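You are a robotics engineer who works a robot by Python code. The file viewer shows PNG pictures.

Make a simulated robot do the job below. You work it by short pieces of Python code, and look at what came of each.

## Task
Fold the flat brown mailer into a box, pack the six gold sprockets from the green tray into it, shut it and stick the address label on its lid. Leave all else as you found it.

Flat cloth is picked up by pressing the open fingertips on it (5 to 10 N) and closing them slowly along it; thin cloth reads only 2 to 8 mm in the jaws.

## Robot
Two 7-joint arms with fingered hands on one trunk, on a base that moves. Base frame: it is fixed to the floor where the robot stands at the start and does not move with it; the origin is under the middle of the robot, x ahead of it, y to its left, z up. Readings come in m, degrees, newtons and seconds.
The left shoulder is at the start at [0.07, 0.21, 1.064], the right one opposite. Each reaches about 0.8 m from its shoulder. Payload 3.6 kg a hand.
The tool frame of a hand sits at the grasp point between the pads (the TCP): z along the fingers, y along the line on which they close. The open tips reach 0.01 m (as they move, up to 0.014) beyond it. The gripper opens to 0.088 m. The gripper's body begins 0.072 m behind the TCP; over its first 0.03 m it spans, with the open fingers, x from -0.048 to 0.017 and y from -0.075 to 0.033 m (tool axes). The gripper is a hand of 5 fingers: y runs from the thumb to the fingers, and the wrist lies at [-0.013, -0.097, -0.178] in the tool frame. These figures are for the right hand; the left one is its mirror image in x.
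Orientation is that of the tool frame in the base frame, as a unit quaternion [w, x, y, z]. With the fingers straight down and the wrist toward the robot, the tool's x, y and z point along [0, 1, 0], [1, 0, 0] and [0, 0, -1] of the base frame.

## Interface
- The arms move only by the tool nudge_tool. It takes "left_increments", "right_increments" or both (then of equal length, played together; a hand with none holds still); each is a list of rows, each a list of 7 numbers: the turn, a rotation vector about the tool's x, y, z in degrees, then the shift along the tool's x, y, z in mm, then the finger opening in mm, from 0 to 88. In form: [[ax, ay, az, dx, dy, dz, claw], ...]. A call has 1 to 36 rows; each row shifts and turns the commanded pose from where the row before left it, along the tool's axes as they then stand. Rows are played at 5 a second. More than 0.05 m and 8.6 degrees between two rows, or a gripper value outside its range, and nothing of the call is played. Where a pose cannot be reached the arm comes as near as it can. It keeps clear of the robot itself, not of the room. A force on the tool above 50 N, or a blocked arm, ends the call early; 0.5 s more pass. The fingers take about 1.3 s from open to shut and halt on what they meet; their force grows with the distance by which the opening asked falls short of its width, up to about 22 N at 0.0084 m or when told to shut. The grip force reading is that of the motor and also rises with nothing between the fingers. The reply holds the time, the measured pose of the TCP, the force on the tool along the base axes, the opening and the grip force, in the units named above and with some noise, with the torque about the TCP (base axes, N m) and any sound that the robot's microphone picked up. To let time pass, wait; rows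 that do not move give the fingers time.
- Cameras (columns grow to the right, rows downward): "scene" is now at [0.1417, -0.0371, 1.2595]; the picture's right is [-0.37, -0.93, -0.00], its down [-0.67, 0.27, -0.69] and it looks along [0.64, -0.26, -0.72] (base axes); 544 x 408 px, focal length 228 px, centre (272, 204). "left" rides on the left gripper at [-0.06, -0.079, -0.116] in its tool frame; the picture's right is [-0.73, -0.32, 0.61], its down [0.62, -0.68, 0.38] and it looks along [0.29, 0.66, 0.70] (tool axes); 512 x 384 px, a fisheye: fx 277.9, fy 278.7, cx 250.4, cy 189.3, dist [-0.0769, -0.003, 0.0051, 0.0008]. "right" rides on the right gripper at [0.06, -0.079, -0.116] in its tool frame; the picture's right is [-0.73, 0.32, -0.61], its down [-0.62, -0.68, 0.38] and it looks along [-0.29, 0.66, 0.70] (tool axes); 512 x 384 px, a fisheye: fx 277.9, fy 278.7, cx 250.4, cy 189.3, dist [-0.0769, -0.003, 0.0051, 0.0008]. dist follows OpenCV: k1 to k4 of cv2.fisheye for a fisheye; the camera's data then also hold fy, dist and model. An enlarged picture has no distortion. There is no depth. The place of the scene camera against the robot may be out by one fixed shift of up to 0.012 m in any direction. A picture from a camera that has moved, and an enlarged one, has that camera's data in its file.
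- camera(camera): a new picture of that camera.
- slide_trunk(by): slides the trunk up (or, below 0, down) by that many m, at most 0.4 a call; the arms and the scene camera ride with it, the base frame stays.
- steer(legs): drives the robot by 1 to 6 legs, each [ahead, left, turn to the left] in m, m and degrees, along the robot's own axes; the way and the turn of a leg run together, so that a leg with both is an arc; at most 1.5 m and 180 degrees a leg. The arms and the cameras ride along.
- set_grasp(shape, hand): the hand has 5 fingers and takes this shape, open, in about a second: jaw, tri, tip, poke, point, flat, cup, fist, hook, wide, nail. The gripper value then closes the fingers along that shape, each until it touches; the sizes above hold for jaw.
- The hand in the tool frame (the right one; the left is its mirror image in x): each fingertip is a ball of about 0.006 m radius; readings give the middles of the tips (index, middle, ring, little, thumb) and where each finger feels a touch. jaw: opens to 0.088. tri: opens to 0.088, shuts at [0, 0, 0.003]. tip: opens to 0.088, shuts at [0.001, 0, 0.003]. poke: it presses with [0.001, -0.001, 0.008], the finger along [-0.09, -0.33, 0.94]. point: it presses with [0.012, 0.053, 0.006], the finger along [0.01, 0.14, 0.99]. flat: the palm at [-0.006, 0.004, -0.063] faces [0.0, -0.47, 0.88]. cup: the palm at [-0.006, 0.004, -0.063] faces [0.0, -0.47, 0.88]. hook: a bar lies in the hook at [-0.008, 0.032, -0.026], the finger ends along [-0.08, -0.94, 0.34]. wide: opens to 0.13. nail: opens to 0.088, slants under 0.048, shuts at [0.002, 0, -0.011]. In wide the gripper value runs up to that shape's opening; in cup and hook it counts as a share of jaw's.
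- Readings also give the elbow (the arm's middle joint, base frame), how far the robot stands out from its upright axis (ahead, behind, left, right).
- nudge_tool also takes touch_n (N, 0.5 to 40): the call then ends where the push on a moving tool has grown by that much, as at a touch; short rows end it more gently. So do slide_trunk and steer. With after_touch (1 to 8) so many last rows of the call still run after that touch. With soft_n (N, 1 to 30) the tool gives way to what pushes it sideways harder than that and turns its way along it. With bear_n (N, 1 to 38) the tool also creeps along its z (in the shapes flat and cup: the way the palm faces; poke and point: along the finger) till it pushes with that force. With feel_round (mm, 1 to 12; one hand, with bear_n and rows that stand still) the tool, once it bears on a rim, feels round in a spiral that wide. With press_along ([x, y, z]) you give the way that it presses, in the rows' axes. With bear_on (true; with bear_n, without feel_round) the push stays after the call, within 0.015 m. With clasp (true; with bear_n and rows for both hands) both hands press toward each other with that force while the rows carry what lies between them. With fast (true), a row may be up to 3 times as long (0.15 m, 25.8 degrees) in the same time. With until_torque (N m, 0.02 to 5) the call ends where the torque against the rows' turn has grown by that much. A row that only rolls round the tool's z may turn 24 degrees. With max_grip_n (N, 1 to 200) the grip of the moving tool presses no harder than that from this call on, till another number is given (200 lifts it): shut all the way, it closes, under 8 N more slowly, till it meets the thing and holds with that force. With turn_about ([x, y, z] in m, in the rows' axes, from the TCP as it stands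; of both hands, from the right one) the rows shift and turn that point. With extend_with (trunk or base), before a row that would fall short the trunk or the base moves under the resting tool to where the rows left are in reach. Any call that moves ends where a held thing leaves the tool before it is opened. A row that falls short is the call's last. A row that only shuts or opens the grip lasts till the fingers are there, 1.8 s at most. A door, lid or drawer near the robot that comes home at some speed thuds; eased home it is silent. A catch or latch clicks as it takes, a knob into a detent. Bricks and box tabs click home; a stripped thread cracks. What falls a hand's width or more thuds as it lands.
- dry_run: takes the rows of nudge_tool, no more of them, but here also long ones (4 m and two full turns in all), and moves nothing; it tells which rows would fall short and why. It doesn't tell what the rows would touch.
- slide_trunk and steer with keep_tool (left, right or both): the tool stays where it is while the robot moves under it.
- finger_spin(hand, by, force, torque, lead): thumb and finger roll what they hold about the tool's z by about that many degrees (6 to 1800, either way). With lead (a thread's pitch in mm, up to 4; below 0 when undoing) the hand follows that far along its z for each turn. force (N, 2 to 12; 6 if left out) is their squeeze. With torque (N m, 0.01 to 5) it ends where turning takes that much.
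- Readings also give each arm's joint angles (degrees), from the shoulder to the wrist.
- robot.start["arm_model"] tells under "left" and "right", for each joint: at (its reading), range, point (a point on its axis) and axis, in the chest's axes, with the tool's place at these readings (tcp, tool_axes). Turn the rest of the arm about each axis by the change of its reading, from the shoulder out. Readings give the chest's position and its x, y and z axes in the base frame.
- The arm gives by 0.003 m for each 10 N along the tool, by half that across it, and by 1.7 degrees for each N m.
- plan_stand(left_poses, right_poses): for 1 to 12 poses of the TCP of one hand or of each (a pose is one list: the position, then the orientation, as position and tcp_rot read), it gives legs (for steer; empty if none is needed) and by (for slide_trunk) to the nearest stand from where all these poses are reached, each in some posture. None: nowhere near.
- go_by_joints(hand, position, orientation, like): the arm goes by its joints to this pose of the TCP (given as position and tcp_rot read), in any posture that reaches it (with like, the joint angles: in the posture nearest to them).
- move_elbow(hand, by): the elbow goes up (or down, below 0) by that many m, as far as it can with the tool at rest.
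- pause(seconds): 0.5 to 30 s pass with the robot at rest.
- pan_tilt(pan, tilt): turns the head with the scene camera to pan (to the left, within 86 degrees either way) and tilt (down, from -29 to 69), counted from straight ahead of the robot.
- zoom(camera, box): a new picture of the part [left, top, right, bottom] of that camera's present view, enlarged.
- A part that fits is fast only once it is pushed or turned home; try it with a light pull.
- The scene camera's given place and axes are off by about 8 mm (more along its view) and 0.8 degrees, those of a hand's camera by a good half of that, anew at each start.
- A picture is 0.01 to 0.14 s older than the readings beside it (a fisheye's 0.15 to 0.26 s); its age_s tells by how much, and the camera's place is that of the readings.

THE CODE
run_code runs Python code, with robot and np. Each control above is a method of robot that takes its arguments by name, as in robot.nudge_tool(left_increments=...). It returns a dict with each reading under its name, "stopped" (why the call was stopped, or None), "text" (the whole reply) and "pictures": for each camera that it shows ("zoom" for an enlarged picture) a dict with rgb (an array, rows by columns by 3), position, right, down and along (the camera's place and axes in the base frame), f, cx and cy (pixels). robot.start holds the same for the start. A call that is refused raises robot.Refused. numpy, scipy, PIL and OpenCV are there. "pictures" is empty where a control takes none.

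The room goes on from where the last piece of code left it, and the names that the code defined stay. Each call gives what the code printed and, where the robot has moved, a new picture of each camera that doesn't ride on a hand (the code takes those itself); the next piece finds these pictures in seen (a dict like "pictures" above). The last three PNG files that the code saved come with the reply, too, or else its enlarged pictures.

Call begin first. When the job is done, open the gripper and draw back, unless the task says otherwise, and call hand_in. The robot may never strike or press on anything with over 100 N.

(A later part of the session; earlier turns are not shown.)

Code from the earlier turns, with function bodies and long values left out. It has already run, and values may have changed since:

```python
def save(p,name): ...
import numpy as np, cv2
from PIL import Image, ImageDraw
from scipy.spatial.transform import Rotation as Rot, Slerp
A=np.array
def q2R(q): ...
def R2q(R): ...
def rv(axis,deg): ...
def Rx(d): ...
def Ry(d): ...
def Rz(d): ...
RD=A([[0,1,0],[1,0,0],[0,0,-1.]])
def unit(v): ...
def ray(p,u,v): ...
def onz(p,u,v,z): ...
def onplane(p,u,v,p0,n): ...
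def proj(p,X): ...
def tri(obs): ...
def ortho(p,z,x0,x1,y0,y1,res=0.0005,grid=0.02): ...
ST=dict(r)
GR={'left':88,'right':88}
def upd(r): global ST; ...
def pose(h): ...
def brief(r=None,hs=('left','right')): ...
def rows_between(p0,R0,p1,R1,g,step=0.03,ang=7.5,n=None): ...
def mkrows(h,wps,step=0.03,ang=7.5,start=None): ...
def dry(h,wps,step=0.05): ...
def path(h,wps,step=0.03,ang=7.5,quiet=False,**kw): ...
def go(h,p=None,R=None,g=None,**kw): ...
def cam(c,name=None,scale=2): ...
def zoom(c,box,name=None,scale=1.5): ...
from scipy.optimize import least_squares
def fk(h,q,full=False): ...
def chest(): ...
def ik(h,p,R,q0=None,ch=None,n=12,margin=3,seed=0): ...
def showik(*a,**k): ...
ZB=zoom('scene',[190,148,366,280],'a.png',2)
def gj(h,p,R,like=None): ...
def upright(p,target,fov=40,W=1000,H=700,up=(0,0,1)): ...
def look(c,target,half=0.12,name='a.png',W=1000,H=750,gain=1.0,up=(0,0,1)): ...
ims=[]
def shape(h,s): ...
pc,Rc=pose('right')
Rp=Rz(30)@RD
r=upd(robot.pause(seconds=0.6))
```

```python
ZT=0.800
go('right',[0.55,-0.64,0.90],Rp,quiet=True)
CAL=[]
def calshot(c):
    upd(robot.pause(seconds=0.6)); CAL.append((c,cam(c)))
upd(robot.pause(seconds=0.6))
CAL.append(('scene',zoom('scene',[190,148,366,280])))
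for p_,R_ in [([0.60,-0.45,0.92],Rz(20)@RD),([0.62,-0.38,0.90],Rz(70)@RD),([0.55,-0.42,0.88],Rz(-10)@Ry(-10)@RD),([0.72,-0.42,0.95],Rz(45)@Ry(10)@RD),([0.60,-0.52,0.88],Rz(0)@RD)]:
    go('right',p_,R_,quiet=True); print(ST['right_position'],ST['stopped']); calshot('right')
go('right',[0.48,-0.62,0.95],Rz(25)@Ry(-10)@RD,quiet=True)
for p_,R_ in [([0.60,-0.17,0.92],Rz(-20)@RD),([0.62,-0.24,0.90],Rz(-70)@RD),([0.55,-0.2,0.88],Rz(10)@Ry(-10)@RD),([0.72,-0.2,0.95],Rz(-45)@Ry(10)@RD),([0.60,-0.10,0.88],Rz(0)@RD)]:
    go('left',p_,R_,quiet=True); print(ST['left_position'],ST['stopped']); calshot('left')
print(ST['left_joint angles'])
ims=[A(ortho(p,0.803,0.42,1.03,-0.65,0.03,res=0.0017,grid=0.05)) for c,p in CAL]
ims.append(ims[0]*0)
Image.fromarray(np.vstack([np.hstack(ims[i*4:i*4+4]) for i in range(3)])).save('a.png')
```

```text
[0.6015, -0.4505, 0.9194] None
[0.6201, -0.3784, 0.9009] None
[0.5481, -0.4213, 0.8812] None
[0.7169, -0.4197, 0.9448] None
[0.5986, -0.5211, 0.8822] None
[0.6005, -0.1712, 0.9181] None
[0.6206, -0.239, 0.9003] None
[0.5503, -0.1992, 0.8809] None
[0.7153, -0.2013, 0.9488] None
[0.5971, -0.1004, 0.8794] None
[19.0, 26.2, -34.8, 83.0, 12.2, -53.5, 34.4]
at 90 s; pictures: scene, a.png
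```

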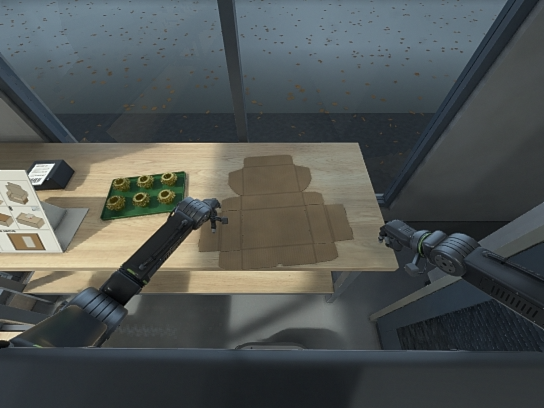

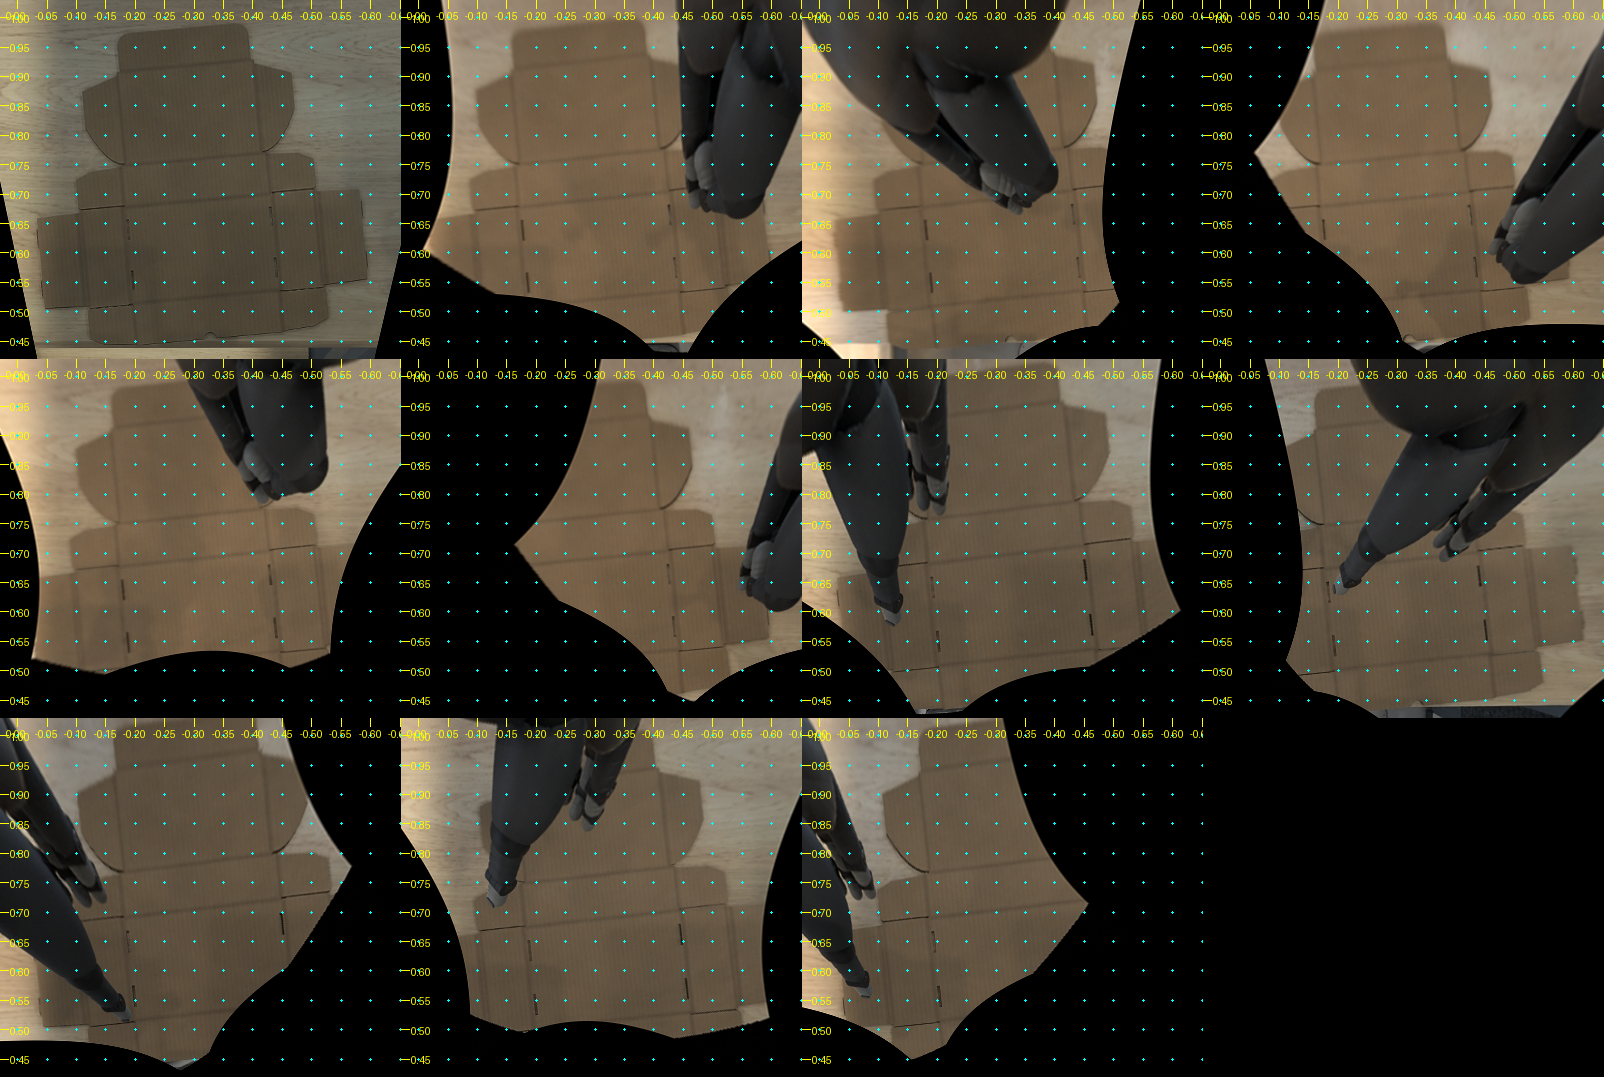

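```python
def corr(p,x):
    """apply correction x=(t in cam axes, rotvec in cam axes) to picture p"""
    M=A([p['right'],p['down'],p['along']]).T
    q=dict(p); q['position']=A(p['position'])+M@x[:3]; M2=M@Rot.from_rotvec(x[3:]).as_matrix()
    q['right'],q['down'],q['along']=M2.T; return q
X0,X1,Y0,Y1,RES=0.40,1.05,-0.68,0.05,0.001
def feat(p):
    im=A(ortho(p,0.803,X0,X1,Y0,Y1,res=RES,grid=0)).astype(np.float32)
    valid=cv2.erode((im.sum(2)>5).astype(np.uint8),np.ones((9,9)))
    g=np.log(im.mean(2)+8); g=cv2.GaussianBlur(g,(0,0),1.3)-cv2.GaussianBlur(g,(0,0),6)
    return g,valid
CX={c:np.zeros(6) for c in('scene','left','right')}
for it in range(3):
    g0,_=feat(corr(CAL[0][1],CX['scene']))
    pts=cv2.goodFeaturesToTrack(g0,90,0.03,14,blockSize=9)[:,0].astype(int)
    pts=[(u,v) for u,v in pts if 45<u<g0.shape[1]-45 and 55<v<g0.shape[0]-75]
    W=[A([X1-v*RES,Y1-u*RES,0.803]) for u,v in pts]
    obs=[(0,j,proj(corr(CAL[0][1],CX['scene']),W[j])) for j in range(len(W))]
    for i,(c,p) in enumerate(CAL[1:],1):
        pc_=corr(p,CX[c]); g,valid=feat(pc_); s=[22,10,5][it]; h=18
        for j,(u,v) in enumerate(pts):
            if not valid[v-h:v+h+1,u-h:u+h+1].all() or np.linalg.norm(W[j]-p['position'])>0.42: continue
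            m=cv2.matchTemplate(g[v-h-s:v+h+s+1,u-h-s:u+h+s+1],g0[v-h:v+h+1,u-h:u+h+1],cv2.TM_CCOEFF_NORMED)
            _,mx,_,(a,b)=cv2.minMaxLoc(m)
            if mx>0.72 and 0<a<2*s and 0<b<2*s:
                obs.append((i,j,proj(pc_,W[j]+A([-(b-s)*RES,-(a-s)*RES,0]))))
    names=['scene','left','right']
    def res(x):
        cs={n:x[6*k:6*k+6] for k,n in enumerate(names)}
        P=[corr(p,cs[c]) for c,p in CAL]
        G=A([onz(P[i],uv[0],uv[1],0.803)[:2] for i,j,uv in obs])
        ref=G[:len(W)]; e=A([G[k]-ref[obs[k][1]] for k in range(len(W),len(obs))])
        pri=np.concatenate([np.r_[cs[n][:3]/0.008,cs[n][3:]/0.012] for n in names])
        return np.r_[e.ravel()/0.001,pri]
    so=least_squares(res,np.concatenate([CX[n] for n in names]),loss='soft_l1',x_scale=0.01)
    for k,n in enumerate(names): CX[n]=so.x[6*k:6*k+6]
    print(it,len(obs)-len(W),np.median(np.abs(so.fun[:-18])),np.bincount([o[0] for o in obs]))
    for n in names: print('  ',n,CX[n][:3]*1000,np.degrees(CX[n][3:]))
```

```text
0 30 0.24322657213386722 [4 4 4 3 3 2 3 3 3 3 2]
   scene [ -3.4008   3.9139 -16.5736] [ 0.5265 -0.1194 -0.2859]
   left [-1.8054 10.3286  9.0461] [ 0.2349 -0.5627  0.5122]
   right [1.3643 0.8032 4.8941] [0.0331 0.2289 0.3507]
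1 29 0.327495002250891 [4 4 4 3 3 2 3 2 3 3 2]
   scene [ -4.2214   1.4493 -16.7767] [ 0.3717 -0.0879 -0.2771]
   left [-3.07    9.6812  9.0785] [ 0.1305 -0.2958  0.6479]
   right [1.1398 1.1712 4.9691] [0.1316 0.2479 0.3649]
2 29 0.21893637537476196 [4 4 4 3 3 2 3 2 3 3 2]
   scene [ -3.8439   1.4368 -16.8176] [ 0.3721 -0.1065 -0.263 ]
   left [-2.816  10.0823  9.5009] [ 0.1809 -0.3569  0.605 ]
   right [1.0206 1.3357 4.676 ] [0.1317 0.3023 0.4095]
at 90 s; pictures: none, as the robot has not moved
```

```python
CX={c:np.zeros(6) for c in('scene','left','right')}
for it in range(3):
    g0,_=feat(corr(CAL[0][1],CX['scene']))
    mask=np.zeros(g0.shape,np.uint8); mask[55:-75,65:-75]=1
    pts=cv2.goodFeaturesToTrack(g0,70,0.01,14,mask=mask,blockSize=9)[:,0].astype(int)
    W=[A([X1-v*RES,Y1-u*RES,0.803]) for u,v in pts]
    obs=[(0,j,proj(corr(CAL[0][1],CX['scene']),W[j])) for j in range(len(W))]
    for i,(c,p) in enumerate(CAL[1:],1):
        pc_=corr(p,CX[c]); g,valid=feat(pc_); s=[22,10,5][it]; h=18
        for j,(u,v) in enumerate(pts):
            if not valid[v-h:v+h+1,u-h:u+h+1].all() or np.linalg.norm(W[j]-p['position'])>0.42: continue
            m=cv2.matchTemplate(g[v-h-s:v+h+s+1,u-h-s:u+h+s+1],g0[v-h:v+h+1,u-h:u+h+1],cv2.TM_CCOEFF_NORMED)
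            _,mx,_,(a,b)=cv2.minMaxLoc(m)
            if mx>0.7 and 0<a<2*s and 0<b<2*s:
                obs.append((i,j,proj(pc_,W[j]+A([-(b-s)*RES,-(a-s)*RES,0]))))
    so=least_squares(res,np.concatenate([CX[n] for n in names]),loss='soft_l1',x_scale=0.01,max_nfev=25)
    for k,n in enumerate(names): CX[n]=so.x[6*k:6*k+6]
    print(it,len(obs)-len(W),np.median(np.abs(so.fun[:-18])),np.bincount([o[0] for o in obs]))
    for n in names: print('  ',n,CX[n][:3]*1000,np.degrees(CX[n][3:]))
```

```text
0 181 0.6651750600404904 [70 18 23 18 15 19 15 17 17 23 16]
   scene [ -4.4012   4.3759 -17.2665] [ 0.5863 -0.1014 -0.0954]
   left [-5.0068  8.8846  9.0965] [ 0.0635 -0.024   0.8944]
   right [0.0291 1.6626 3.8243] [0.3945 0.5071 0.4374]
1 175 0.7033448585744284 [70 16 20 17 13 19 15 14 17 24 20]
   scene [ -3.6561   2.3247 -18.2354] [ 0.4735 -0.1571 -0.099 ]
   left [-5.5977  9.5695  9.1905] [0.145  0.028  0.9142]
   right [0.0372 1.9606 4.0537] [0.4588 0.5368 0.4604]
2 179 0.8869140579541024 [70 14 22 18 14 19 16 16 18 24 18]
   scene [ -3.2496   3.0781 -18.0627] [ 0.525  -0.1879 -0.1362]
   left [-5.5544  9.5262  9.3242] [0.107  0.0177 0.854 ]
   right [-0.0267  1.7486  4.0389] [0.4488 0.5593 0.4403]
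at 90 s; pictures: none, as the robot has not moved
```

```python
def corr_like(p,base,x):
    M=A([base['right'],base['down'],base['along']]).T
    D=M@Rot.from_rotvec(x[3:]).as_matrix()@M.T
    q=dict(p); q['position']=A(p['position'])+M@x[:3]
    for k in('right','down','along'): q[k]=D@A(p[k])
    return q
def cam(c,name=None,scale=2):
    p=robot.camera(camera=c)['pictures'][c]
    if name: Image.fromarray(p['rgb']).resize((int(p['rgb'].shape[1]*scale),int(p['rgb'].shape[0]*scale)),Image.LANCZOS).save(name)
    return corr(p,CX[c])
def zoom(c,box,name=None,scale=1.5,base=None):
    p=robot.zoom(camera=c,box=[int(b) for b in box])['pictures']['zoom']
    if base is None: base=p if c=='scene' else cam(c)
    if name: Image.fromarray(p['rgb']).resize((int(p['rgb'].shape[1]*scale),int(p['rgb'].shape[0]*scale)),Image.LANCZOS).save(name)
    return corr_like(p,base,CX[c])
def look(c,target,half=0.12,name='a.png',W=1000,H=750,gain=1.0,up=(0,0,1),lines=None):
    p=cam(c)
    o=A(p['position']); dist=np.linalg.norm(A(target)-o); ang=np.arctan(half/dist)
    al=unit(A(target)-o); ri=unit(np.cross(al,up)); dn=np.cross(al,ri)
    pts=[A(target)+a*half*ri+b*half*H/W*dn for a in(-1,0,1) for b in(-1,0,1)]
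    uv=proj(p,A(pts)); h,w=p['rgb'].shape[:2]
    box=[max(0,uv[:,0].min()),max(0,uv[:,1].min()),min(w,uv[:,0].max()),min(h,uv[:,1].max())]
    src=p
    if (box[2]-box[0])<(0.85 if c=='scene' else 0.6)*w and (box[3]-box[1])<0.8*h and box[2]-box[0]>8 and box[3]-box[1]>8:
        src=zoom(c,box,base=p)
    q=upright(src,target,2*np.degrees(ang),W,H,up)
    if gain!=1: q['rgb']=(255*(q['rgb']/255.)**(1/gain)).astype(np.uint8)
    if name: show(q,name,lines)
    return q
def show(q,name,lines=None):
    im=Image.fromarray(q['rgb']); d=ImageDraw.Draw(im)
    for L in lines or []:
        col=(0,255,255)
        if isinstance(L,tuple): L,col=L
        uv=proj(q,A(L))
        if len(uv)==1: d.ellipse([uv[0,0]-3,uv[0,1]-3,uv[0,0]+3,uv[0,1]+3],outline=col)
        else: d.line([tuple(x) for x in uv],fill=col,width=1)
    im.save(name)
ZC=corr(CAL[0][1],CX['scene'])
P=lambda u,v: onz(ZC,u/2,v/2,0.803)
# rough frame from slot centres
ZBc=corr(ZB,CX['scene'])
sl=[onz(ZBc,u/2,v/2,0.803) for u,v in [(327,566),(326,438),(716,409),(741,533)]]
c0=np.mean(sl,0); vv=(sl[0]+sl[1]-sl[2]-sl[3]); th=np.degrees(np.arctan2(-vv[0],vv[1])); print(c0,th,sl)
def ortho_box(p,c,th,z,u0,u1,v0,v1,res=0.0005,grid=0.02,gain=1.4):
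    q=dict(p); R=Rz(th); c=A([c[0],c[1],0]); q['position']=R.T@(A(p['position'])-c)
    for k in('right','down','along'): q[k]=R.T@A(p[k])
    q['rgb']=(255*(p['rgb']/255.)**(1/gain)).astype(np.uint8)
    return ortho(q,z,u0,u1,v0,v1,res,grid)
ortho_box(ZC,c0,th,0.803,-0.18,0.40,-0.30,0.30,res=0.0005).save('a.png')
```

```text
[ 0.6115 -0.3076  0.803 ] 5.375910669778343 [array([ 0.5551, -0.1875,  0.803 ]), array([ 0.6445, -0.1796,  0.803 ]), array([ 0.6678, -0.4277,  0.803 ]), array([ 0.5786, -0.4357,  0.803 ])]
at 90 s; pictures: a.png
```

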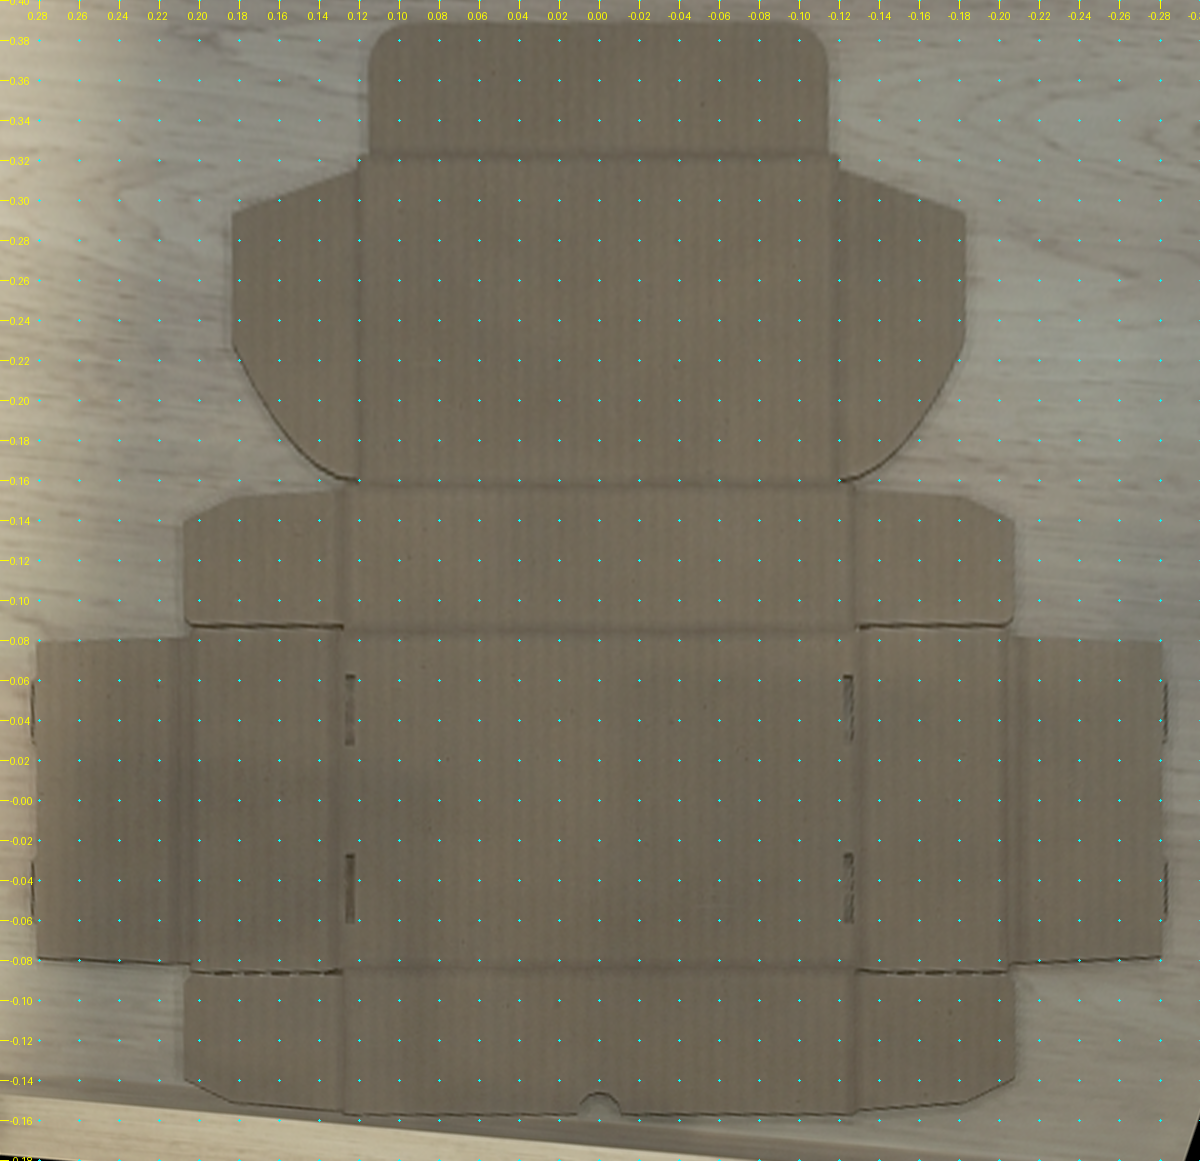

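```python
lib3=r'''
ZT=0.800; ZH=0.8015
BOX=dict(c=A([0.6115,-0.3076]),th=5.38)
def B(u,v,z=0.0):
    R=Rz(BOX['th']); return A([BOX['c'][0],BOX['c'][1],ZT])+R@A([u,v,z])
def Binv(X): return Rz(BOX['th']).T@(A(X)-A([BOX['c'][0],BOX['c'][1],ZT]))
def RB(yaw=0,pitch=0,roll=0): return Rz(BOX['th']+yaw)@Ry(pitch)@Rx(roll)@RD
PAN={'base':(None,None,None,[(-.0845,-.131),(-.0845,.131),(.0845,.131),(.0845,-.131)]),
 'F':('base',(-.0845,0),(0,1),[(-.0845,-.128),(-.157,-.128),(-.157,-.011),(-.147,0),(-.157,.011),(-.157,.128),(-.0845,.128)]),
 'K':('base',(.0845,0),(0,-1),[(.0845,-.128),(.157,-.128),(.157,.128),(.0845,.128)]),
 'lid':('K',(.157,0),(0,-1),[(.157,-.12),(.323,-.12),(.323,.12),(.157,.12)]),
 'T':('lid',(.323,0),(0,-1),[(.323,-.115),(.372,-.115),(.384,-.11),(.388,-.098),(.388,.098),(.384,.11),(.372,.115),(.323,.115)])}
for n,s in(('L',1),('R',-1)):
    PAN['F'+n]=('F',(0,s*.128),(s,0),[(-.087,s*.128),(-.087,s*.208),(-.139,s*.208),(-.151,s*.183),(-.155,s*.128)])
    PAN['K'+n]=('K',(0,s*.128),(s,0),[(.087,s*.128),(.087,s*.208),(.139,s*.208),(.151,s*.183),(.155,s*.128)])
    PAN['S'+n]=('base',(0,s*.131),(s,0),[(-.0855,s*.131),(-.0855,s*.204),(.0855,s*.204),(.0855,s*.131)])
    PAN['P'+n]=('S'+n,(0,s*.204),(s,0),[(-.082,s*.204),(-.082,s*.211),(.082,s*.211),(.082,s*.204)])
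    PAN['I'+n]=('P'+n,(0,s*.211),(s,0),[(-.082,s*.211),(-.079,s*.281),(.079,s*.281),(.082,s*.211)])
    PAN['D'+n]=('lid',(0,s*.12),(s,0),[(.16,s*.12),(.163,s*.136),(.18,s*.155),(.228,s*.183),(.294,s*.183),(.315,s*.12)])
ANG={k:0.0 for k in PAN}
def ptf(k,ang):
    par,c,ax,_=PAN[k]
    if par is None: return np.eye(3),np.zeros(3)
    R0,t0=ptf(par,ang); R=rv([ax[0],ax[1],0],ang.get(k,0)); c=A([c[0],c[1],0.0015])
    return R0@R, R0@(c-R@c)+t0
def PP(k,u,v,w=0.0,**over):
    """world place of the point (u,v) of panel k, w above its mid plane (inner side)"""
    a=dict(ANG); a.update(over); R,t=ptf(k,a); return B(*(R@A([u,v,0.0015+w])+t))
def wire(keys=None,**over):
    return [[PP(k,u,v,0,**over) for u,v in PAN[k][3]+PAN[k][3][:1]] for k in (keys or PAN)]
def fitang(k,uv_blank,p,pix,rng=(-20,200)):
    best=min(np.arange(rng[0],rng[1],0.5),key=lambda a:np.linalg.norm(proj(p,PP(k,*uv_blank,**{k:a}))-A(pix)))
    return best,float(np.linalg.norm(proj(p,PP(k,*uv_blank,**{k:best}))-A(pix)))
'''
open('lib3.py','w').write(lib3); exec(lib3)
go('left',[0.55,-0.10,0.99],Rz(-30)@RD,quiet=True)
go('right',[0.48,-0.60,1.0],quiet=True)
r=upd(robot.slide_trunk(by=-0.09)); brief()
for yaw in(-60,-90):
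    print(yaw); showik('left',B(0.03,0.0,0.01),RB(yaw),n=8)
print(ST['left_joint angles'])
print('right'); showik('right',[0.40,-0.36,0.77],Rz(20)@Ry(-45)@RD,n=8); print(ST['right_joint angles'])
```

```text
left p [0.5509, -0.0987, 0.899] q [0.001, 0.867, 0.499, -0.001] F [-0.9, -0.4, 0.1] op 0.0877 gf 0.1
right p [0.4815, -0.6014, 0.9127] q [0.045, 0.534, 0.841, 0.072] F [0.0, -0.1, -0.4] op 0.0 gf 0.1
   None ['time: 93.9']
-60
  q [ 58.  10. -89.  48.  84. -31. -23.] margin 33 elbow [ 0.38 -0.06  1.12]
  q [  49.    8.  -65.   48. -115.   40.  153.] margin 19 elbow [ 0.36 -0.07  1.08]
  q [ 37.  -4. -24.  48.  35. -55. -43.] margin 19 elbow [ 0.33 -0.12  1.05]
-90
  none
[22.5, 46.9, -38.5, 106.2, 44.7, -56.7, 9.0]
right
  q [-24.  15. -32.  90.  37.  25. -33.] margin 38 elbow [ 0.02 -0.58  0.99]
  q [-28.   6. -20.  90.   4.  21.  -8.] margin 29 elbow [ 0.   -0.53  0.99]
  q [  2.  33. -75.  90. -93. -53. 124.] margin 28 elbow [ 0.14 -0.66  1.01]
[-10.0, 72.4, -20.5, 118.0, 43.8, -27.1, 19.9]
at 94 s; pictures: scene
```

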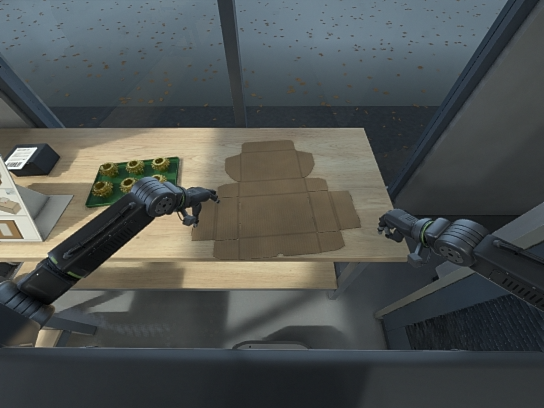

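```python
go('left',[0.50,-0.14,0.97],Rz(-50)@RD,quiet=True)
go('right',[0.45,-0.56,0.97],Rz(40)@Ry(-10)@RD,quiet=True)
r=upd(robot.steer(legs=[[0.06,0,0]])); r=upd(robot.slide_trunk(by=-0.04)); print(ST['robot x, y, heading'],ST['chest position'])
def goto(h,p,R=None,g=None,tol=0.0012,**kw):
    r=go(h,p,R,g,quiet=True,**kw)
    for i in range(2):
        p1,R1=pose(h)
        if r['stopped'] or np.linalg.norm(p1-A(p))<tol: break
        r=go(h,p,R,quiet=True,**kw)
    brief(r,(h,)); return r
goto('left',B(0.035,0.03,0.04),RB(-70)); print(ST['left_joint angles'])
r=go('left',B(0.035,0.03,0.0),step=0.002,touch_n=4); print(r.get('left_touch'))
q=look('scene',B(0.03,0,0),0.33,'a.png',gain=1.3,lines=wire())
```

```text
[0.1096, -0.3036, 0.4] [0.1141, -0.3021, 1.2385]
left p [0.6431, -0.2758, 0.8384] q [0.0, 0.975, 0.223, 0.001] F [0.0, 0.7, 0.1] op 0.0877 gf 0.0
   None ['time: 102.6', "left joints allow a turn about the tool's z of: [60.0, -70.0]"]
[39.7, 21.8, -53.1, 81.7, 57.9, -58.6, -25.4]
left p [0.6415, -0.2738, 0.812] q [0.002, 0.975, 0.222, 0.001] F [0.1, 0.4, 0.8] op 0.0877 gf 0.0
   stopped in row 17 (left hand): the force on the tool changed by as much as was asked; the commanded pose now lies on the row's line, as far along as the tool got ['time: 106.5', "left joints allow a turn about the tool's z of: [60.0, -80.0]", "stopped in row 17 (left hand): the force on the tool changed by as much as was asked; the commanded pose now lies on the row's line, as far along as the tool got"]
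[None, [0.0072, 0.0514, 0.0091], None, None, None]
at 107 s; pictures: scene, a.png
```

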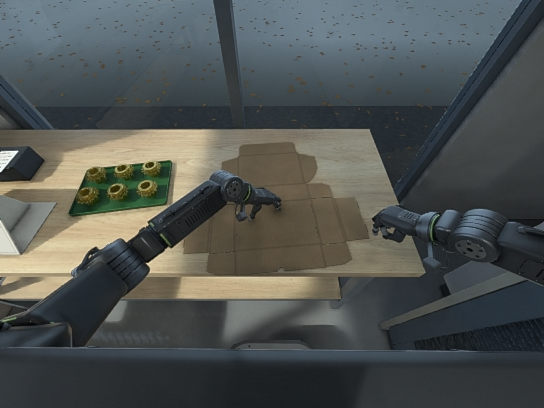

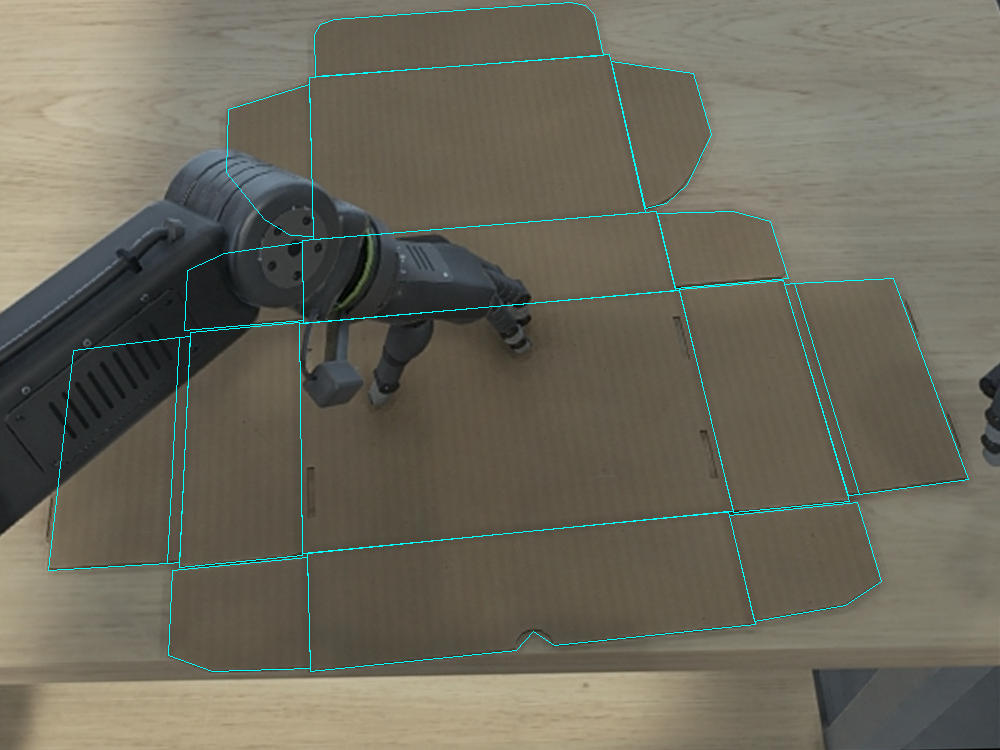

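```python
p0,R0=pose('left')
R0=RB(-70)@Rx(-1.5)
rows=mkrows('left',[(p0,R0)])+[[0,0,0,0,0,0,88]]*6
r=upd(robot.nudge_tool(left_increments=rows,bear_n=6)); brief(r,('left',)); print(r.get('left_touch'),r['left_fingertips'])
p0,R0=pose('left'); loc=Binv(p0)
newc=A([0.556,-0.3076]); newth=0.0
p1=A([newc[0],newc[1],ZT])+Rz(newth)@loc
R1=Rz(newth-BOX['th'])@R0
r=go('left',p1,R1,step=0.005,bear_n=6); print(r.get('left_touch'))
BOX.update(c=newc,th=newth)
q=look('scene',B(0.03,0,0),0.33,'a.png',gain=1.3,lines=wire())
```

```text
left p [0.641, -0.2734, 0.8102] q [0.013, 0.975, 0.223, 0.006] F [-0.8, 0.4, 6.4] op 0.088 gf 0.0
   None ['time: 108.2', "left joints allow a turn about the tool's z of: [60.0, -90.0]"]
[None, [0.0074, 0.0527, 0.0099], None, None, [-0.0007, -0.0513, 0.0066]] [[-0.0053, 0.049, 0.0016], [0.0086, 0.0505, 0.0029], [0.0229, 0.0501, -0.0002], [0.0357, 0.0484, -0.0167], [-0.0004, -0.0498, 0.0]]
left p [0.5904, -0.2772, 0.8112] q [0.012, 0.984, 0.175, 0.005] F [3.0, 0.9, 5.1] op 0.0781 gf 0.1
   None ['time: 111.0', "left joints allow a turn about the tool's z of: [90.0, -90.0]"]
[None, [0.0068, 0.051, 0.0098], None, None, [-0.0041, -0.0516, 0.0071]]
at 112 s; pictures: scene, a.png
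```

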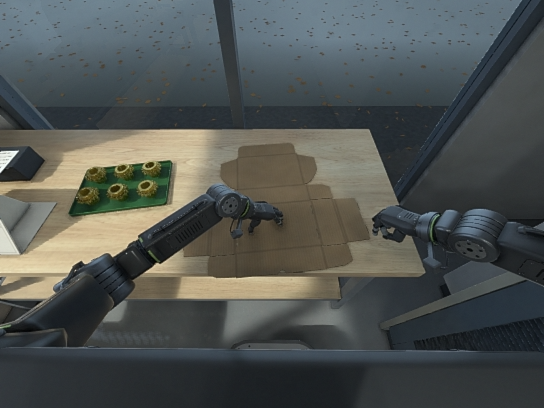

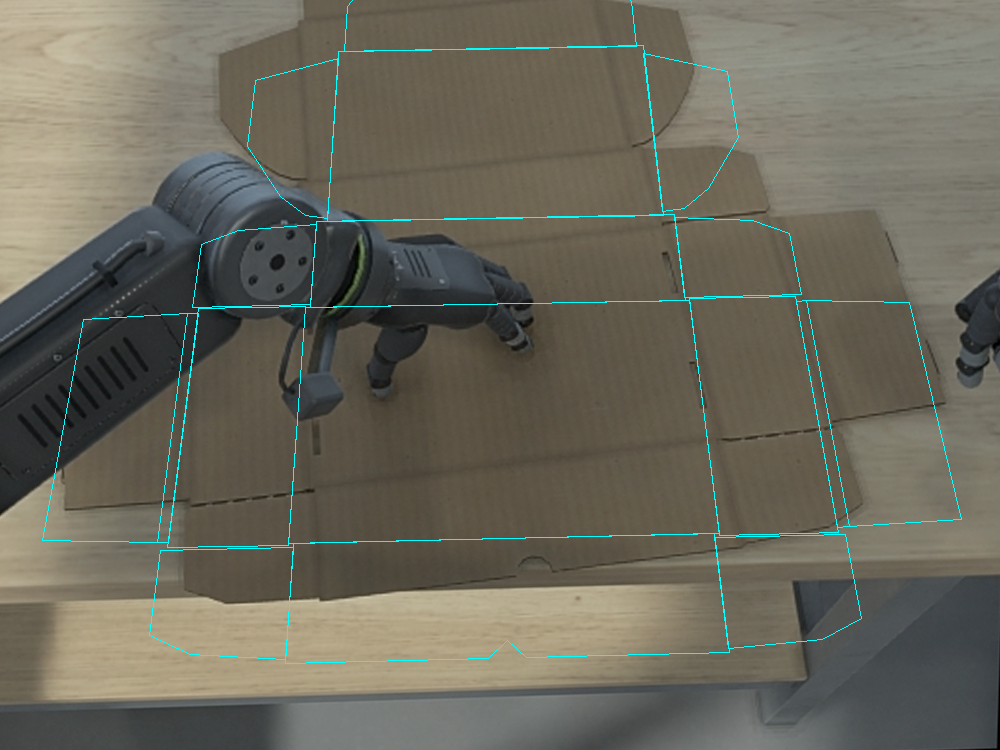

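```python
def fitbox(q,obs):
    """obs: list of (panel,(u,v),(px,py)); fits c and th"""
    def f(x):
        BOX.update(c=x[:2].copy(),th=x[2]); return np.concatenate([proj(q,PP(k,*uv,0.0015))-A(px) for k,uv,px in obs])
    so=least_squares(f,np.r_[BOX['c'],BOX['th']],x_scale=[.001,.001,.3]); f(so.x); print(BOX,np.round(so.fun,1))
fitbox(q,[('IL',(-.079,.281),(65,510)),('IR',(-.079,-.281),(945,403)),('IR',(.079,-.281),(877,210)),('F',(-.157,.128),(320,600))])
shape('right','nail')
goto('right',[0.52,-0.50,0.93],Rz(85)@RD)
pc,Rc=pose('right'); ims=[]
for g in [48,30,10,0]:
    upd(robot.nudge_tool(right_increments=[[0,0,0,0,0,0,g]]*3)); GR['right']=g
    print(g,ST['right_fingertips'][0],ST['right_fingertips'][4],ST['right_opening'])
    qq=look('left',pc+Rc@A([0,0,-0.02]),0.06,None,W=500,H=400,gain=1.5)
    q2=look('right',pc+Rc@A([0,0,-0.01]),0.05,None,W=500,H=400,gain=1.5)
    ims.append(np.vstack([qq['rgb'],q2['rgb']]))
Image.fromarray(np.hstack(ims)).save('a.png')
```

```text
{'c': array([ 0.6049, -0.3085]), 'th': np.float64(6.092724251933837)} [-0.4 -0.7  1.8  0.7 -1.9 -0.4  0.3  0.2]
right p [0.5201, -0.4999, 0.9294] q [0.0, 0.044, 0.999, -0.001] F [-0.6, -0.7, -1.0] op 0.0856 gf 0.1
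   None ['time: 118.6', "right joints allow a turn about the tool's z of: [80.0, -160.0]"]
48 [-0.0002, 0.0298, -0.0114] [0.0002, -0.0297, -0.0116] 0.0479
30 [0.0011, 0.0215, -0.0118] [0.0011, -0.0213, -0.0124] 0.0307
10 [0.0039, 0.0112, -0.0103] [0.0012, -0.0123, -0.0108] 0.0086
0 [0.0041, 0.003, -0.0115] [0.002, -0.0038, -0.0118] 0.0001
at 131 s; pictures: scene, a.png
```

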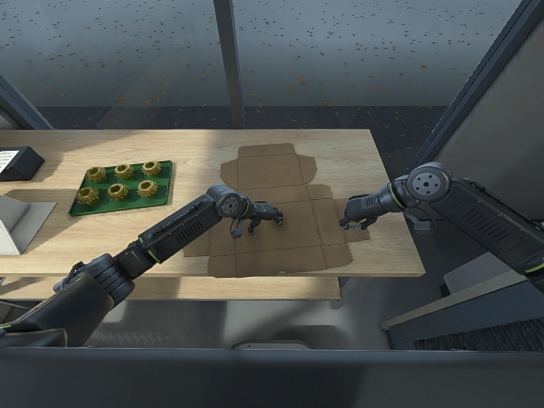

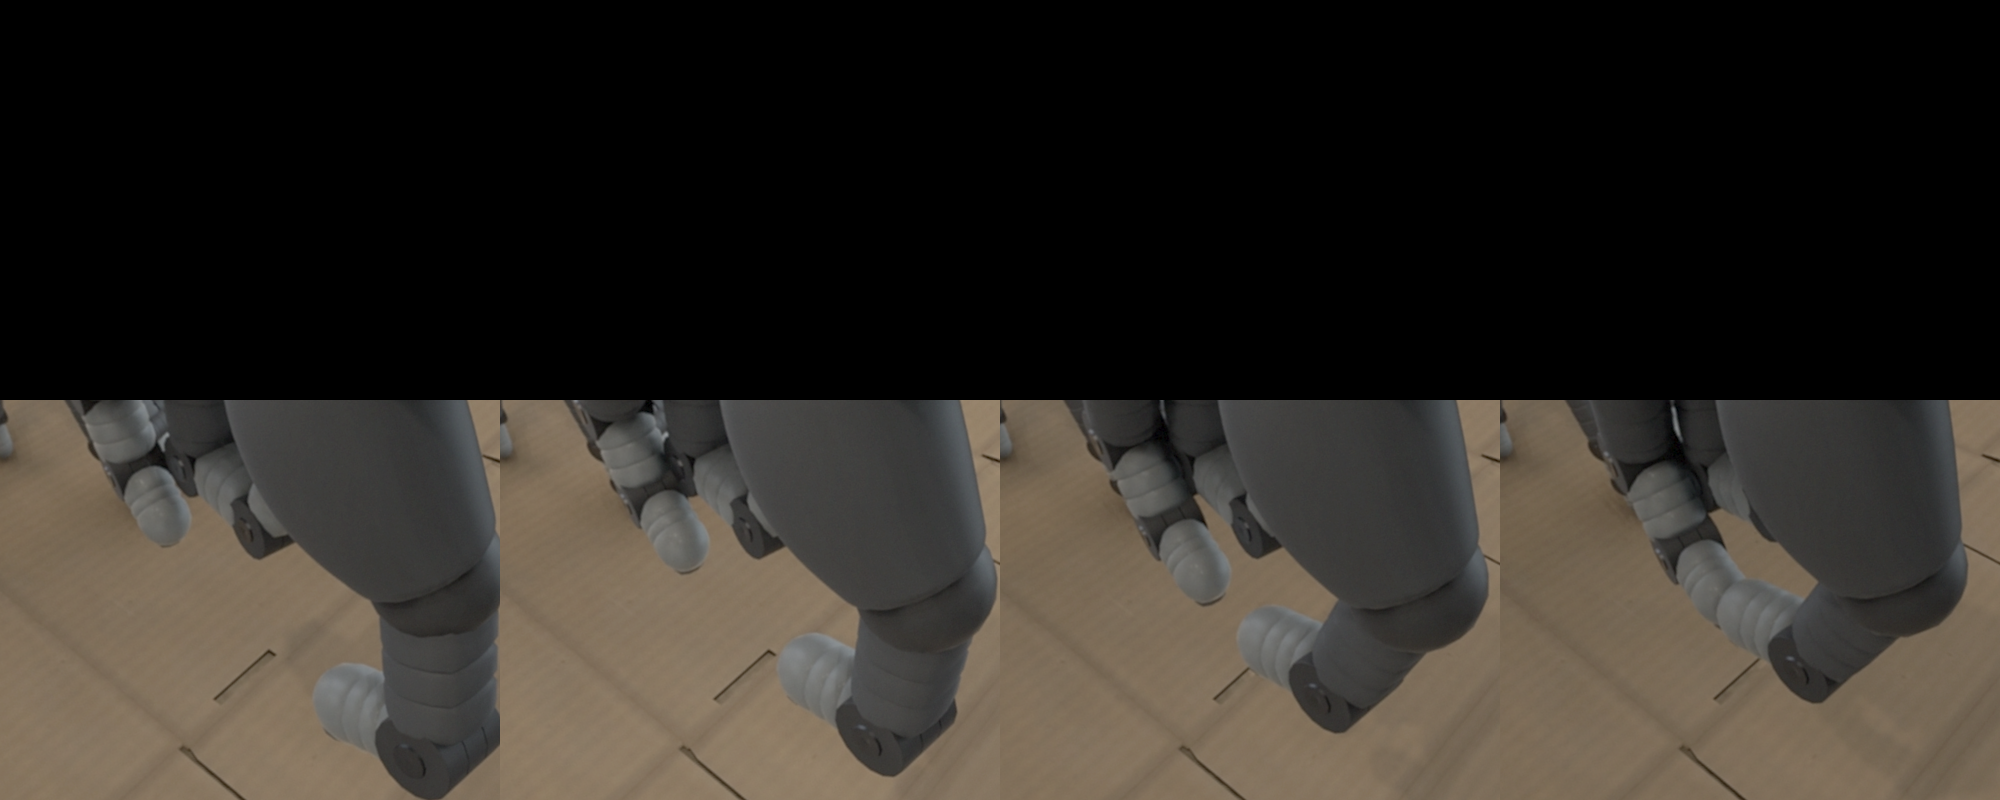

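```python
def tcp_for(X,R,off): return A(X)-R@A(off)
TH=[0.0,-0.027,-0.005]   # thumb nail in nail shape, opening 48
Rs=RB(85,-8)
go('right',None,None,48,quiet=True)
goto('right',tcp_for(B(0,-0.297,0.015),Rs,TH),Rs); print(ST['right_joint angles'])
r=go('right',tcp_for(B(0,-0.297,-0.008),Rs,TH),step=0.0015,touch_n=3); print(r.get('right_touch'),r['right_fingertips'][4])
p,R=pose('right'); print(Binv(p+R@A(TH)))
q=look('right',B(0,-0.28,0.0),0.05,'a.png',W=800,H=600,gain=1.3)
```

```text
right p [0.6362, -0.5759, 0.8139] q [-0.004, -0.007, 0.998, 0.07] F [0.2, -0.4, -0.1] op 0.0488 gf 0.3
   None ['time: 137.7', "right joints allow a turn about the tool's z of: [50.0, -10.0]"]
[46.8, 40.3, -56.6, 49.9, 110.8, -75.0, -100.4]
right p [0.6375, -0.5767, 0.7993] q [-0.004, -0.008, 0.998, 0.069] F [-0.2, 0.2, 0.0] op 0.0488 gf 0.0
   stopped in row 13 (right hand): the force on the tool changed by as much as was asked; the commanded pose now lies on the row's line, as far along as the tool got ['time: 140.9', "right joints allow a turn about the tool's z of: [60.0, -10.0]", "stopped in row 13 (right hand): the force on the tool changed by as much as was asked; the commanded pose now lies on the row's line, as far along as the tool got"]
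[None, None, None, None, [-0.003, -0.027, -0.0033]] [0.0, -0.0318, -0.0114]
[ 0.0015 -0.2975  0.0005]
at 142 s; pictures: scene, a.png
```

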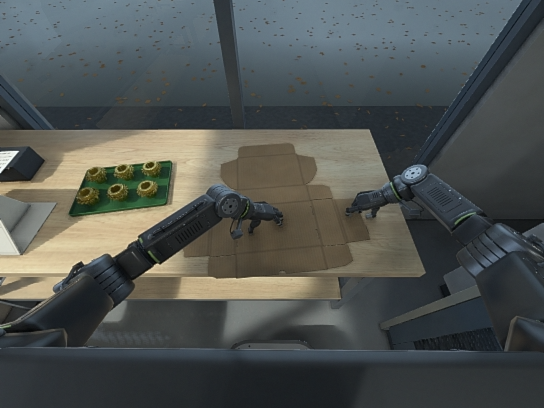

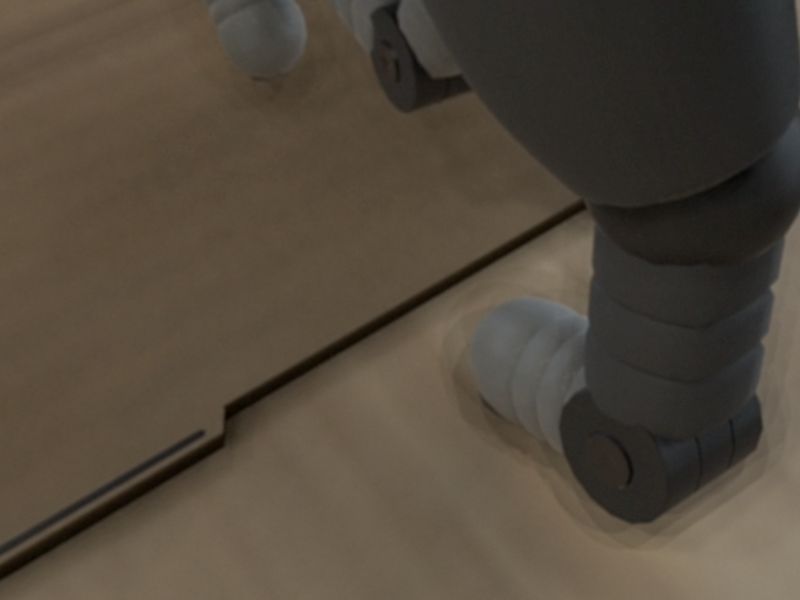

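```python
def rel(h,d,R=None,g=None,**kw):
    p,R0=pose(h); return go(h,p+A(d),R if R is not None else R0,g,**kw)
def vdir(u,v,z=0): return Rz(BOX['th'])@A([u,v,z])
ims=[]
for dv in [0.010,0.005,0.005,0.005]:
    r=rel('right',vdir(0,dv),step=0.002,bear_n=2,quiet=True)
    p,R=pose('right'); print(Binv(p+R@A(TH)),r['right_force'],r.get('right_touch'),r['right_fingertips'][4],r['left_force'],r['stopped'])
    ims.append(look('right',B(0,-0.275,0.0),0.04,None,W=500,H=400,gain=1.3)['rgb'])
Image.fromarray(np.vstack([np.hstack(ims[:2]),np.hstack(ims[2:])])).save('a.png')
```

```text
[ 0.0021 -0.288   0.0013] [0.1, -0.4, 0.8] [None, None, None, None, [-0.0033, -0.0279, -0.0029]] [-0.0005, -0.0306, -0.011] [-1.1, -0.3, 1.8] None
[ 0.0023 -0.2833  0.0011] [-1.2, -1.9, 4.0] [None, None, None, None, [-0.0026, -0.0277, -0.0051]] [-0.0005, -0.0307, -0.011] [-0.3, 0.7, 2.3] None
[ 0.001  -0.2779  0.0021] [-0.4, -1.8, 1.9] [None, None, None, None, [0.0005, -0.0271, -0.0059]] [0.0002, -0.0297, -0.0111] [0.6, -0.5, 3.0] None
[ 0.0013 -0.2746  0.0021] [0.6, -1.7, 2.1] [None, None, None, None, [0.0007, -0.0285, -0.0062]] [0.0007, -0.0305, -0.0109] [-1.2, 0.3, 1.4] None
at 152 s; pictures: scene, a.png
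```

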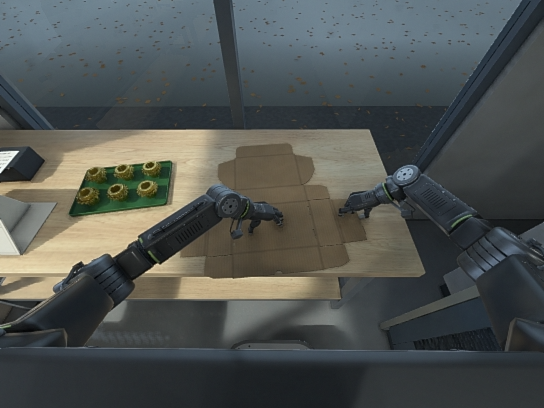

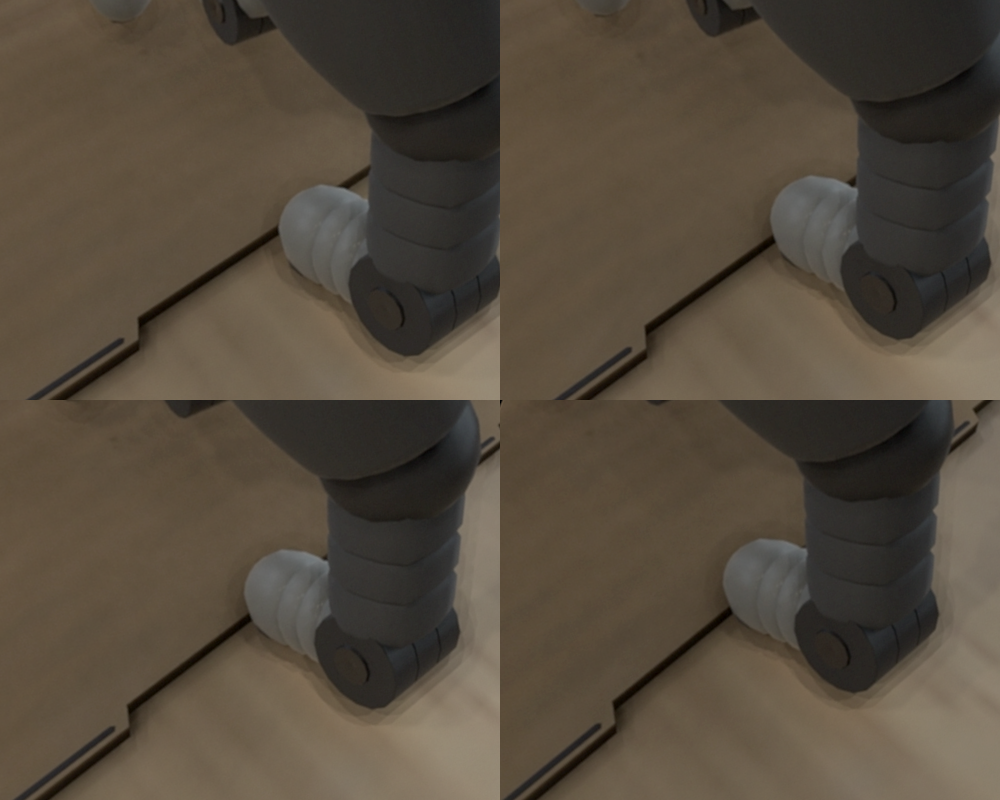

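```python
def hold(h,n,rows=8):
    r=upd(robot.nudge_tool(**{h+'_increments':[[0,0,0,0,0,0,GR[h]]]*rows},bear_n=n,bear_on=True)); print('hold',h,r[h+'_force'],r[h+'_position'],r.get(h+'_touch')); return r
hold('left',14)
ims=[]
for d,kw in [(vdir(0,0.003),dict(bear_n=2)),(vdir(0,0.002,0.004),{}),(vdir(0,0.001,0.005),{}),(vdir(0,0.001,0.006),{})]:
    r=rel('right',d,step=0.001,quiet=True,**kw)
    p,R=pose('right'); print(Binv(p+R@A(TH)),r['right_force'],r.get('right_touch'),r['right_fingertips'][4],r['left_force'],r['stopped'])
    ims.append(look('right',B(0,-0.275,0.0),0.05,None,W=500,H=400,gain=1.3)['rgb'])
Image.fromarray(np.vstack([np.hstack(ims[:2]),np.hstack(ims[2:])])).save('a.png')
```

```text
hold left [-1.7, 0.9, 13.2] [0.5898, -0.2767, 0.8094] [None, [0.008, 0.0519, 0.0101], None, None, [-0.0045, -0.0523, 0.007]]
[ 0.0009 -0.2743  0.002 ] [2.3, -6.4, 2.2] [None, None, None, None, [0.0018, -0.0287, -0.0051]] [0.0007, -0.0305, -0.0109] [-1.6, 2.6, 13.5] None
[-0.0001 -0.2715  0.0054] [2.8, -9.2, -0.5] [None, None, None, None, [0.0027, -0.0286, -0.0042]] [-0.0003, -0.0321, -0.0095] [-1.4, 2.9, 13.4] None
[ 0.0006 -0.2675  0.011 ] [0.2, -4.9, 1.6] [None, None, None, None, [0.0004, -0.0274, -0.0042]] [-0.0001, -0.0313, -0.0111] [-0.9, 1.2, 13.6] None
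[ 0.001  -0.2668  0.0176] [-0.4, -4.1, -0.4] [None, None, None, None, [-0.0022, -0.0279, -0.0037]] [-0.0001, -0.0313, -0.0111] [-1.3, 2.3, 13.6] None
at 164 s; pictures: scene, a.png
```

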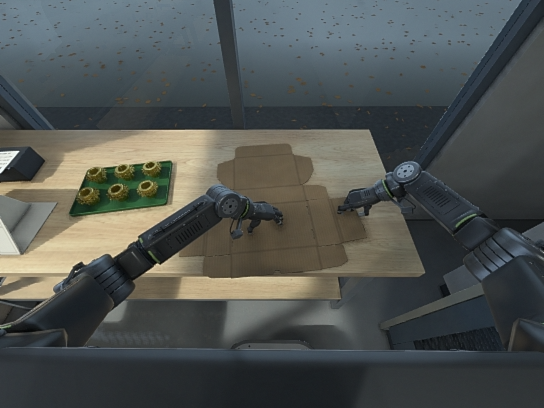

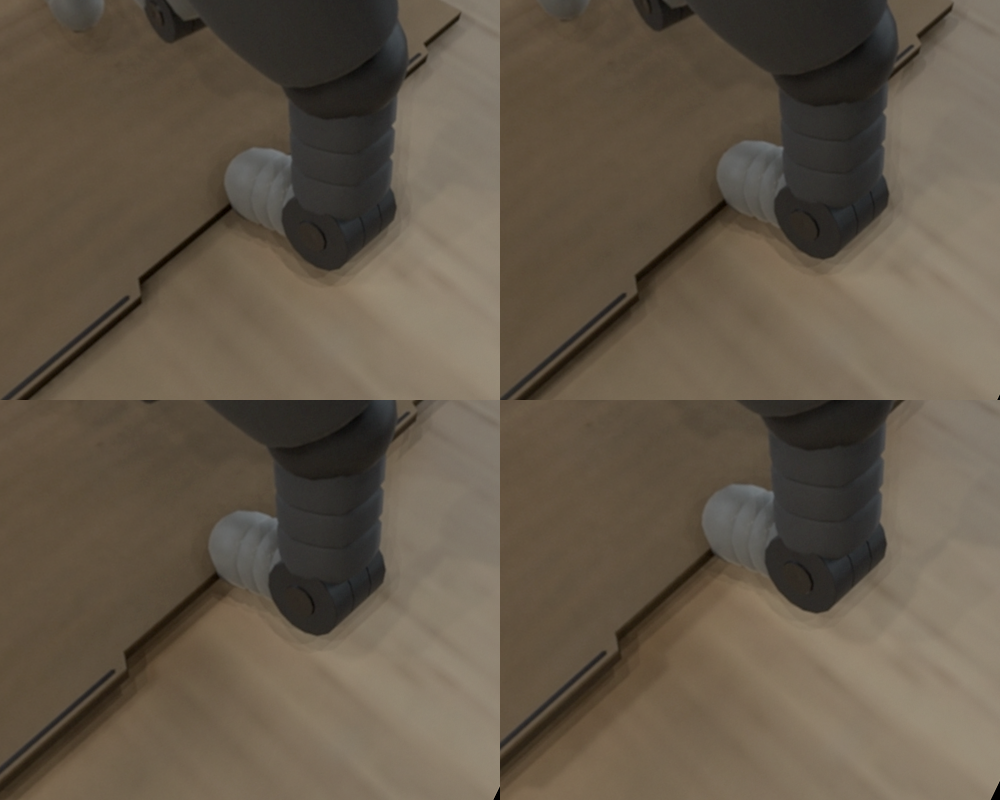

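```python
q=look('scene',B(0.0,-0.12,0),0.22,'a.png',gain=1.3,lines=wire())
q2=look('left',B(0.0,-0.2,0.01),0.12,'b.png',gain=1.3,W=800,H=600)
```

```text
at 168 s; pictures: a.png, b.png
```

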